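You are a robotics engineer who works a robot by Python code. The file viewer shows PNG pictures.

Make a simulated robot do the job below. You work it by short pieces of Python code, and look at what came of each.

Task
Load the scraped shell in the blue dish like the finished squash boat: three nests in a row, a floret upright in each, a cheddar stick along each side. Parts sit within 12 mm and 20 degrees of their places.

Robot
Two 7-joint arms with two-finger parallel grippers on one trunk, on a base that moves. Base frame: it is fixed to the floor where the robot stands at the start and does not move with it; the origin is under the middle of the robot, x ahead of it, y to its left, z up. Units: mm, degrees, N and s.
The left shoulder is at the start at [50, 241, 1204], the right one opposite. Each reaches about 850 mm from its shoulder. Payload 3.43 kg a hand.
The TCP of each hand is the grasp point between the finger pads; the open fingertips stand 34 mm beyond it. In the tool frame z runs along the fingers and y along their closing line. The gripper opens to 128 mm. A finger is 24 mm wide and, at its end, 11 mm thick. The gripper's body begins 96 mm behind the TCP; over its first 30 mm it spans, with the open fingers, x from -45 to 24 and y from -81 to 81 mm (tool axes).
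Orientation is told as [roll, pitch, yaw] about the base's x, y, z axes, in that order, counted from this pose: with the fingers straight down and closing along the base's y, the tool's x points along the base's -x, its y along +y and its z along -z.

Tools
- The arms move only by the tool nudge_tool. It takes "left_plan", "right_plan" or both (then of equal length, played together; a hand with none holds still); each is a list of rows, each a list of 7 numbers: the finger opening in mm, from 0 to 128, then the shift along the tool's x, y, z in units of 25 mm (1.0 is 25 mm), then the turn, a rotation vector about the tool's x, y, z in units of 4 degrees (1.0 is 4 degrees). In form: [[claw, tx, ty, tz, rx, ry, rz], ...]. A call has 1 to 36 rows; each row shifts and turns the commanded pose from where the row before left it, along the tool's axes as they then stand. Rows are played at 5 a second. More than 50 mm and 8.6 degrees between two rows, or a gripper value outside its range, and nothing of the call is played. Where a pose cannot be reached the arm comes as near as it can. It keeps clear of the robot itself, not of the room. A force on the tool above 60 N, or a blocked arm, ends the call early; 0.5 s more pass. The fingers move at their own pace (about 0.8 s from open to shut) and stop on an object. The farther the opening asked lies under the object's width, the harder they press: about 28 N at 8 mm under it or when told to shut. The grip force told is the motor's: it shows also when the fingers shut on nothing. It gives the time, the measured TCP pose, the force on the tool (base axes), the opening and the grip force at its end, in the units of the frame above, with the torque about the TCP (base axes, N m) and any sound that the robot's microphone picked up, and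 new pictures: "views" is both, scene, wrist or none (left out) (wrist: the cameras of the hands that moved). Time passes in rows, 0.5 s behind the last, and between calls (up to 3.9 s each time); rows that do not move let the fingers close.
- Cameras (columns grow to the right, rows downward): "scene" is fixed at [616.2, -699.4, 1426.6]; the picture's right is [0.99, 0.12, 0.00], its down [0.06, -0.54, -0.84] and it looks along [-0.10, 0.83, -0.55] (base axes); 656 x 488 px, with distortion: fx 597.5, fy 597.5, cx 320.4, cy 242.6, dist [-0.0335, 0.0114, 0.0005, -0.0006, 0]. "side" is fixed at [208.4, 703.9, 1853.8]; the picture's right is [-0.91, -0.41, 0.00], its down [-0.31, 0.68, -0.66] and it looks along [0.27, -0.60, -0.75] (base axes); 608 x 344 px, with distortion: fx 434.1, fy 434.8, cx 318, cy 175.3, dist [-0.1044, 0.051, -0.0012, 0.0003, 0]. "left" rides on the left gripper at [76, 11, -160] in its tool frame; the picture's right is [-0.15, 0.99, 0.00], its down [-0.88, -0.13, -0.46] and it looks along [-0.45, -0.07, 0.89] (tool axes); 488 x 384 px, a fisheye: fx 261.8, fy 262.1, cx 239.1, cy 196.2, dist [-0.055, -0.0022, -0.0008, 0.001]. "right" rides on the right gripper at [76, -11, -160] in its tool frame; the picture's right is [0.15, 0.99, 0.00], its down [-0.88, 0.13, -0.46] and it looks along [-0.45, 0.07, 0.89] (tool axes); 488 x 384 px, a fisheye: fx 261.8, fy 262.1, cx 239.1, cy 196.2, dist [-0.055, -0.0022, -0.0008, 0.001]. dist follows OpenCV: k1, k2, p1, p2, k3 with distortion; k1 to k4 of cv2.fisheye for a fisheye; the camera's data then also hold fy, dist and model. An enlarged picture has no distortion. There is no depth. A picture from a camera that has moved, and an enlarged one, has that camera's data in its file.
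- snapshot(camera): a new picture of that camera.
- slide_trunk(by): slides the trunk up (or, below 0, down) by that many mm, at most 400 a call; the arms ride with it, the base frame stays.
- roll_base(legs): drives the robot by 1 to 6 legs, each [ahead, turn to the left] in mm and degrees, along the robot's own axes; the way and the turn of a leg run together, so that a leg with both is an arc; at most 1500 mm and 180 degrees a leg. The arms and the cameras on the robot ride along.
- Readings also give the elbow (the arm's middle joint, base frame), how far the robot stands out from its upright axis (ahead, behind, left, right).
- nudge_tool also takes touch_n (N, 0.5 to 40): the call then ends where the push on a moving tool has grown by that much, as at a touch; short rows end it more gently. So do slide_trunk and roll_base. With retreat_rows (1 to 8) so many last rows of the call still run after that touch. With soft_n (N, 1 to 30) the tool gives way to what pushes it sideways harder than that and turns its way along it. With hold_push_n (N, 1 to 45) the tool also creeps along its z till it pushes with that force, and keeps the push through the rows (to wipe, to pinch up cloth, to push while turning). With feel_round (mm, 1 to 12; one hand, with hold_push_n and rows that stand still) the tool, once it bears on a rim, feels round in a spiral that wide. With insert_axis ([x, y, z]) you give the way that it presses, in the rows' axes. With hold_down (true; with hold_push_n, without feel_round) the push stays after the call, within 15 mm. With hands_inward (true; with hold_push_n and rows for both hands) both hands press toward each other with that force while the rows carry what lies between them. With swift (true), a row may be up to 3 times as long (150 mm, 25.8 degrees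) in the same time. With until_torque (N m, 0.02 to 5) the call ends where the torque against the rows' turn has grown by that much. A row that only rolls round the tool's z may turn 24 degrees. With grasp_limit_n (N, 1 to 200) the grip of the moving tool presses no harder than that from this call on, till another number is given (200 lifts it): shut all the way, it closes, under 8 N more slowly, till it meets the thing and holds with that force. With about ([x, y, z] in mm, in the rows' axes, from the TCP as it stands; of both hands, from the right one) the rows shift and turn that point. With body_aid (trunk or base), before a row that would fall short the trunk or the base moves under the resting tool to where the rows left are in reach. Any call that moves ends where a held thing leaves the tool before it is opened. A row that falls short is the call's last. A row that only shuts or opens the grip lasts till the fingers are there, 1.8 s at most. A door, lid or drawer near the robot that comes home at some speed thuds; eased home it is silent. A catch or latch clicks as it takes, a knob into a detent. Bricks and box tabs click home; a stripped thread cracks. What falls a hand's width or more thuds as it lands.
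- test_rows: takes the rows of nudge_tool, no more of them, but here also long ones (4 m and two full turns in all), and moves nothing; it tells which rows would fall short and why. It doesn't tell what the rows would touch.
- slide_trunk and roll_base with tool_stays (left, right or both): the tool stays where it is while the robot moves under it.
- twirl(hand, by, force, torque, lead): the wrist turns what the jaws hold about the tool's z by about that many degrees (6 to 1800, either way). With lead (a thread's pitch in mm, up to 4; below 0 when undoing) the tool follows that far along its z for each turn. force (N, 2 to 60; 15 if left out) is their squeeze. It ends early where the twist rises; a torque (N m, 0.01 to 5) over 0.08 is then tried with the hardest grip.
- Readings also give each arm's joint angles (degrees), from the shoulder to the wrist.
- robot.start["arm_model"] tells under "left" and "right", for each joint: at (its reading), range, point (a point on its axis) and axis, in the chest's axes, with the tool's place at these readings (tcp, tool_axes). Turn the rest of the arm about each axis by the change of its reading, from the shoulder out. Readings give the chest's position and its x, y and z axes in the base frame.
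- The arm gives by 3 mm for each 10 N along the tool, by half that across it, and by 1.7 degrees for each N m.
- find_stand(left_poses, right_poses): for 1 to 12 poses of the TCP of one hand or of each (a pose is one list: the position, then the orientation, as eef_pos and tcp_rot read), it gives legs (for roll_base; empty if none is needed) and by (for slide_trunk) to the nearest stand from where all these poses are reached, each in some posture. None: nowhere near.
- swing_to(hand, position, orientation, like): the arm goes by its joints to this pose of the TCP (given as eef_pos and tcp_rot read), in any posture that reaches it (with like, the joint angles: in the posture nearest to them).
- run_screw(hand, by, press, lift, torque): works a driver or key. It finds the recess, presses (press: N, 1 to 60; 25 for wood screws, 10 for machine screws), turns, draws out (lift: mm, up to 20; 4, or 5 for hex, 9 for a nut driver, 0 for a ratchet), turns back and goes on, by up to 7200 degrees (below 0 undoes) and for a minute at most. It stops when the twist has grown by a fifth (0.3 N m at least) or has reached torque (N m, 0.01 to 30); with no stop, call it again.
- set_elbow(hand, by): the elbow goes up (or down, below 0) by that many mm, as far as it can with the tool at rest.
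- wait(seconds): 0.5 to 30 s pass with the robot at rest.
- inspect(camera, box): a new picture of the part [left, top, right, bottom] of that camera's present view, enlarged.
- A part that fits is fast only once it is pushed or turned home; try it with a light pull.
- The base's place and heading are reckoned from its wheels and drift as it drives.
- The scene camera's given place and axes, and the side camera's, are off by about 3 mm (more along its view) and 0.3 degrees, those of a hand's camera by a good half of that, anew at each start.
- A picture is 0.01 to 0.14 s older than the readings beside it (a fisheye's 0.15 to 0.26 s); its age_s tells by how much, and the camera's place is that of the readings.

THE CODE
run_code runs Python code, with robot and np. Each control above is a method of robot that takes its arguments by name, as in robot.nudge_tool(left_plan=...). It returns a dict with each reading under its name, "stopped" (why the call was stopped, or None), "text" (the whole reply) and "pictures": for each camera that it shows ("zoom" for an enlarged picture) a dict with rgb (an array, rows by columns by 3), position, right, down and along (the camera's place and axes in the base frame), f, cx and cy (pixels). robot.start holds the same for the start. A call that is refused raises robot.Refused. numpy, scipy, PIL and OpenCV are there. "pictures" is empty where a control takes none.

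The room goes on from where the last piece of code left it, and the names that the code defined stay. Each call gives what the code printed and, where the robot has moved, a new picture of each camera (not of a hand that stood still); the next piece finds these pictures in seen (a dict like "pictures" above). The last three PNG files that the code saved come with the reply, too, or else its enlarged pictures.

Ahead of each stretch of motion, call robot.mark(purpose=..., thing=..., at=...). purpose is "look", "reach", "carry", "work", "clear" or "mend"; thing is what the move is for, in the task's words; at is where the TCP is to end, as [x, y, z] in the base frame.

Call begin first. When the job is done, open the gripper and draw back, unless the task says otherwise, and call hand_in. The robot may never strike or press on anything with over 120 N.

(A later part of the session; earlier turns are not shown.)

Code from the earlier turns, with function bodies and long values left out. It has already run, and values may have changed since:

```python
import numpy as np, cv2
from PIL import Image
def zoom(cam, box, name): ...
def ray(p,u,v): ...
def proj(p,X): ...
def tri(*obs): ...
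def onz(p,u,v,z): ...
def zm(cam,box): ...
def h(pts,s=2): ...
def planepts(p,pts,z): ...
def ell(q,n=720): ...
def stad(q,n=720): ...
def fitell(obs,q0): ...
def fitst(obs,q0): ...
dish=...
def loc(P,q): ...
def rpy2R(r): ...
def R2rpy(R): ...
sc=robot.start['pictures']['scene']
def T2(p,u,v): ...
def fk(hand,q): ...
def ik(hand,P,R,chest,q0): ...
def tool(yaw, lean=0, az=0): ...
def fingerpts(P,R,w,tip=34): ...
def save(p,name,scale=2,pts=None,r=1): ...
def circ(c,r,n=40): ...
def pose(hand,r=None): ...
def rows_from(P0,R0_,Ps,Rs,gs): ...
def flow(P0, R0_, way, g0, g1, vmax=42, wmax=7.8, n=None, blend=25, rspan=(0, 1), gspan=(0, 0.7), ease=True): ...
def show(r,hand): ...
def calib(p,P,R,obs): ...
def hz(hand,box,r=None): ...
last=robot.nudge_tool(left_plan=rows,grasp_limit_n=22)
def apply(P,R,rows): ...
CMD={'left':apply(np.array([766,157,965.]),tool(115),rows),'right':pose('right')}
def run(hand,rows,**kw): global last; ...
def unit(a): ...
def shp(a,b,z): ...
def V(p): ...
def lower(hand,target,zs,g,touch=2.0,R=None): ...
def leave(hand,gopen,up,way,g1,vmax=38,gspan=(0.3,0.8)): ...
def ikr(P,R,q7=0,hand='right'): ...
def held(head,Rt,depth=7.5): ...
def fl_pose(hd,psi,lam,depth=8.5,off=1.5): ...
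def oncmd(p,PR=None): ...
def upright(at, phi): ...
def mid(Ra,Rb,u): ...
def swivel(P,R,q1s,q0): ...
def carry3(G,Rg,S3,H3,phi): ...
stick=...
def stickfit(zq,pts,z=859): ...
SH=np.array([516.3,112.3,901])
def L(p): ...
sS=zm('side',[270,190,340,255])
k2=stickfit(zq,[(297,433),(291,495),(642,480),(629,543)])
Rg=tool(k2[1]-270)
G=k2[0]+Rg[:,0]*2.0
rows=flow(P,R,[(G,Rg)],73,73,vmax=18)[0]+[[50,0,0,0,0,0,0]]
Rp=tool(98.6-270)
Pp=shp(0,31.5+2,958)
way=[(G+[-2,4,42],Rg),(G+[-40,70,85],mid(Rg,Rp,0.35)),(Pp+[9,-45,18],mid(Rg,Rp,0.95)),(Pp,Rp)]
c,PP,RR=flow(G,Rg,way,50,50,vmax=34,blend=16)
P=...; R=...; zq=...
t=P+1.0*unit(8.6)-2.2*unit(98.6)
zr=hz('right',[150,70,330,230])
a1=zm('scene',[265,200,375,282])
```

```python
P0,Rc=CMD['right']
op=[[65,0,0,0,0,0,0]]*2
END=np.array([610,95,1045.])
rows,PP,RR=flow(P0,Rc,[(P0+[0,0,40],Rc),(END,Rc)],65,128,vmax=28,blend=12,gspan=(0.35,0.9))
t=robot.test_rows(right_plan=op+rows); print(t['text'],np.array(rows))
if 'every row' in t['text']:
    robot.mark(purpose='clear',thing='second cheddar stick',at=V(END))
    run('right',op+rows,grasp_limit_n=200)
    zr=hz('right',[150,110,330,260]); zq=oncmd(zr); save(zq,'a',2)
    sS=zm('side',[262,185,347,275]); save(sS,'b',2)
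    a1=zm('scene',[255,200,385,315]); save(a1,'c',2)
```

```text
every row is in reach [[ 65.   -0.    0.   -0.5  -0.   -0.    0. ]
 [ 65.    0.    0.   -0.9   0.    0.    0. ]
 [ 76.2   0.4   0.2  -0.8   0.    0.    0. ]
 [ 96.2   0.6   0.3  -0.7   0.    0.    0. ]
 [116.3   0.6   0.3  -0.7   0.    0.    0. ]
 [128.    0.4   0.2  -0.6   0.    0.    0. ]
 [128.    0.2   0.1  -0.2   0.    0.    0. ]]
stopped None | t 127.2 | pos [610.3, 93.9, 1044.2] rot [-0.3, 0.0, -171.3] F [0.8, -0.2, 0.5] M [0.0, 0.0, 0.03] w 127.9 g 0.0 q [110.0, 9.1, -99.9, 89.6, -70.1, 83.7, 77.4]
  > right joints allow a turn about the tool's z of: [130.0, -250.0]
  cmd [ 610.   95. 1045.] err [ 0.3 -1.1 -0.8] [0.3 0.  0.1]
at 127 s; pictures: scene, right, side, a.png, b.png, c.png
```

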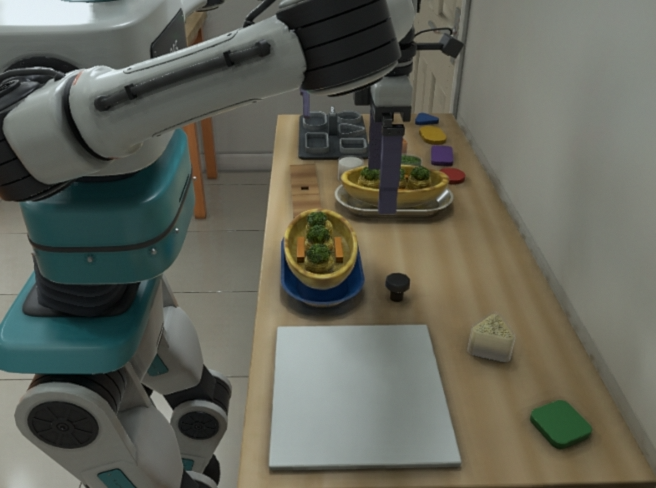

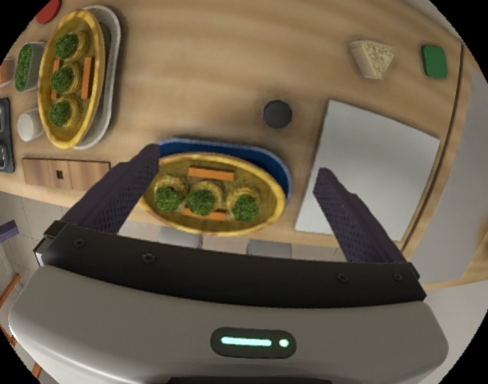

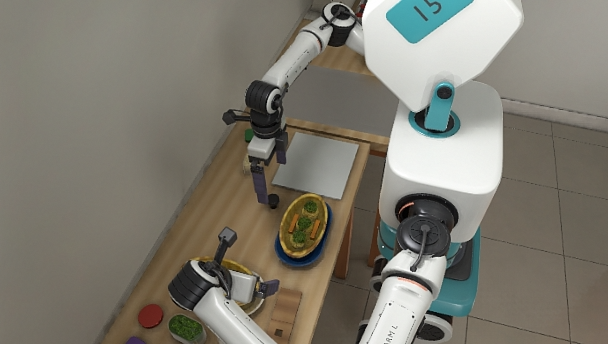

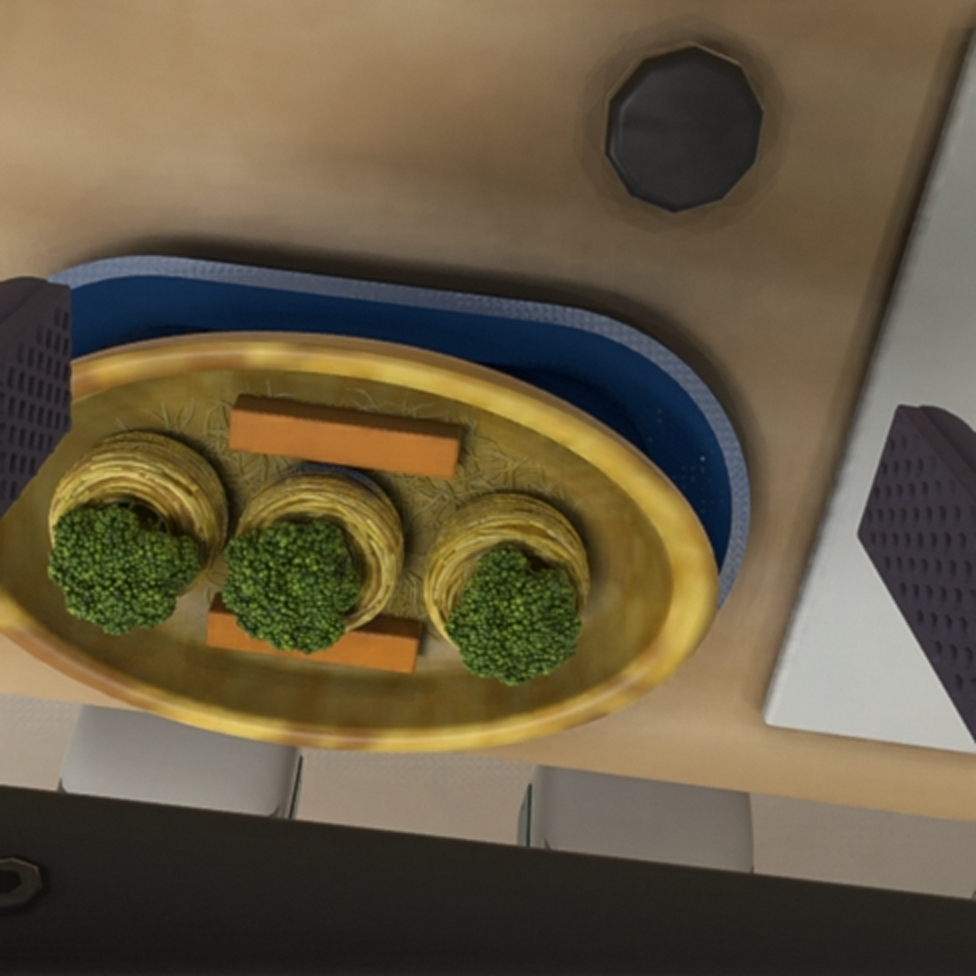

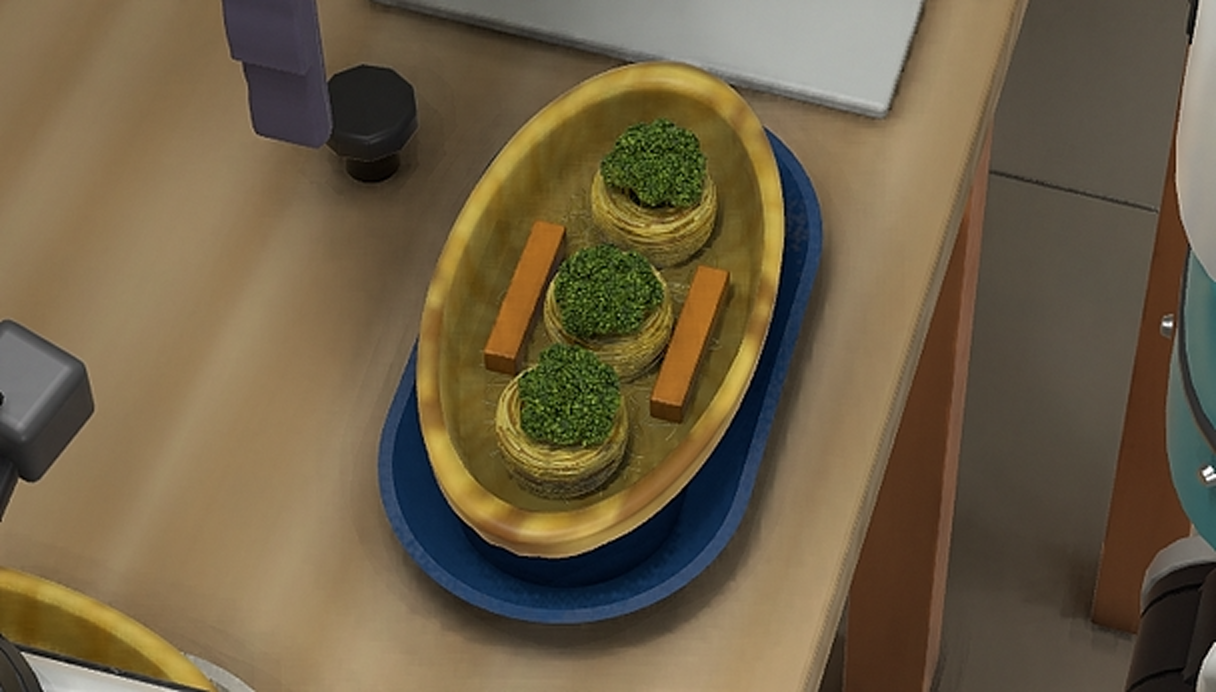

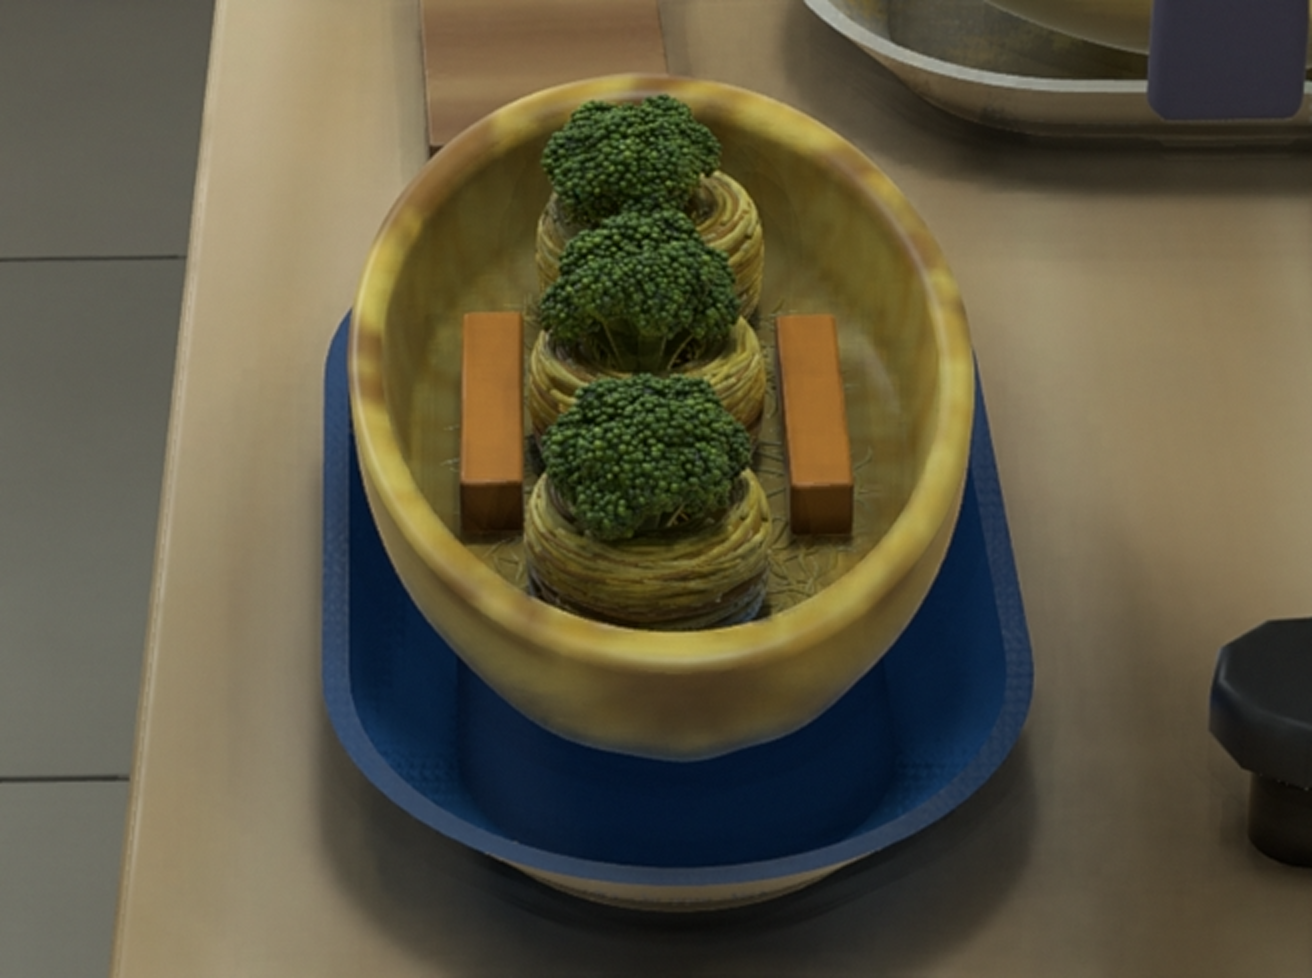

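```python
fin=fitell([(sS,h([(650,63),(600,72),(540,110),(480,178),(440,255),(419,340),(417,390),(730,85),(765,130),(783,200),(781,260)])),
 (a1,h([(640,73),(560,85),(480,122),(410,185),(365,270),(350,350),(720,83),(800,112),(880,172),(945,255),(970,340)]))],[518,108,900,104.6,59.3,98])
print('shell',fin,'dish',dish[0]); q=fin[0]
def LL(p):
    r=loc(p,q)[0]; return [float(r[0]),float(-r[1]),float(r[2])]
for nm,pr in (('near stick',[((463,313),(729,270)),((521,312),(698,265)),((461,484),(682,406)),((522,482),(650,401))]),('far stick',[((779,316),(565,226)),((835,315),(535,221)),((792,487),(516,358)),((853,485),(484,352))])):
    X=np.array([tri(T2(a1,*a),T2(sS,*b))[0] for a,b in pr]); Lc=np.array([LL(x) for x in X]); d=Lc[:2].mean(0)-Lc[2:].mean(0)
    print(nm,Lc.mean(0),'angle',round(np.degrees(np.arctan2(abs(d[1]),abs(d[0]))),1),'pitch',round(np.degrees(np.arctan2(d[2],abs(d[0]))),1))
for nm,n,hs,ha in (('far',(562,430),(570,396),(631,160)),('mid',(609,318),(608,290),(639,282)),('near',(654,205),(655,164),(646,455))):
    N=np.array(LL(onz(*T2(sS,*n),q[2]-10.5))); Hh=np.array(LL(tri(T2(a1,*ha),T2(sS,*hs))[0])); o=np.hypot(*(Hh-N)[:2])
    print(nm,'nest',N,'head',Hh,'offset',round(o,1),'tilt about',round(np.degrees(np.arcsin(o/31)),1),'at most',round(np.degrees(np.arcsin((o+3.5)/31)),1))
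now=robot.snapshot(camera='scene')['pictures']['scene']
Image.fromarray(np.hstack([sc['rgb'][:,240:],now['rgb'][:,240:]])).save('cmp.png')
```

```text
shell (array([520. , 106.8, 900.6, 104. ,  59.3,  98.9]), 0.3627914123253919) dish [521.2 105.4 864.  115.5  65.9  99.6]
near stick [  3.5 -32.2 -13.9] angle 11.5 pitch 66.0
far stick [  0.   29.8 -13.8] angle 21.8 pitch 66.5
far nest [ 54.4  -1.2 -10.5] head [53.  -4.1  9.7] offset 3.2 tilt about 6.0 at most 12.5
mid nest [  5.8  -3.5 -10.5] head [ 7.8 -3.9  9.5] offset 2.0 tilt about 3.8 at most 10.3
near nest [-45.9  -5.2 -10.5] head [-49.8  -4.5   8.7] offset 4.0 tilt about 7.3 at most 13.9
at 127 s; pictures: cmp.png
```

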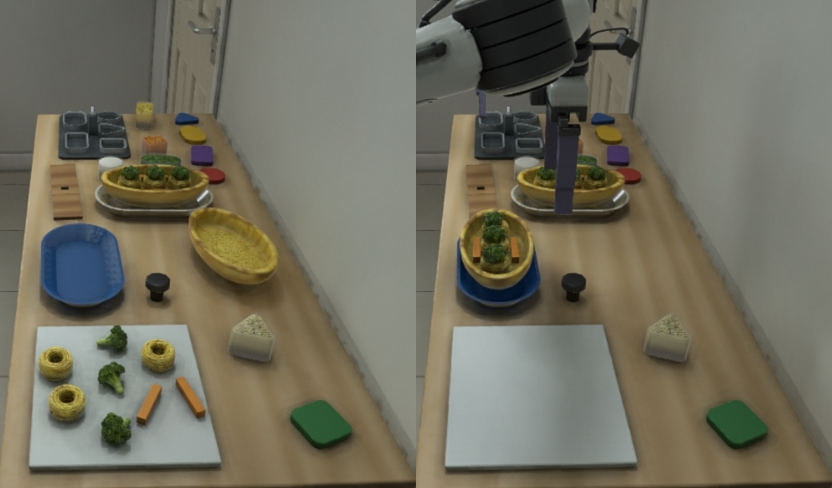

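```python
for nm,pr in (('near stick',[((463,313),(682,406)),((521,312),(650,401)),((461,484),(729,270)),((522,482),(698,265))]),('far stick',[((779,316),(516,358)),((835,315),(484,352)),((792,487),(565,226)),((853,485),(535,221))])):
    T=[tri(T2(a1,*a),T2(sS,*b)) for a,b in pr]; Lc=np.array([LL(x[0]) for x in T]); d=Lc[:2].mean(0)-Lc[2:].mean(0)
    print(nm,Lc.mean(0),'length',round(np.linalg.norm(d),1),'angle',round(np.degrees(np.arctan2(d[1],d[0])),1),'pitch',round(np.degrees(np.arctan2(d[2],d[0])),1),[x[1] for x in T])
```

```text
near stick [  3.3 -32.3 -12.8] length 59.6 angle 0.6 pitch -0.1 [[0.1, 0.1], [0.2, 0.2], [0.1, 0.1], [0.2, 0.2]]
far stick [ -0.1  29.6 -12.8] length 58.9 angle 0.2 pitch 0.1 [[0.6, 0.6], [0.4, 0.4], [0.0, 0.0], [0.2, 0.2]]
at 127 s; pictures: none, as the robot has not moved
```

Request:
hand_in()

```text
Handed in.
```

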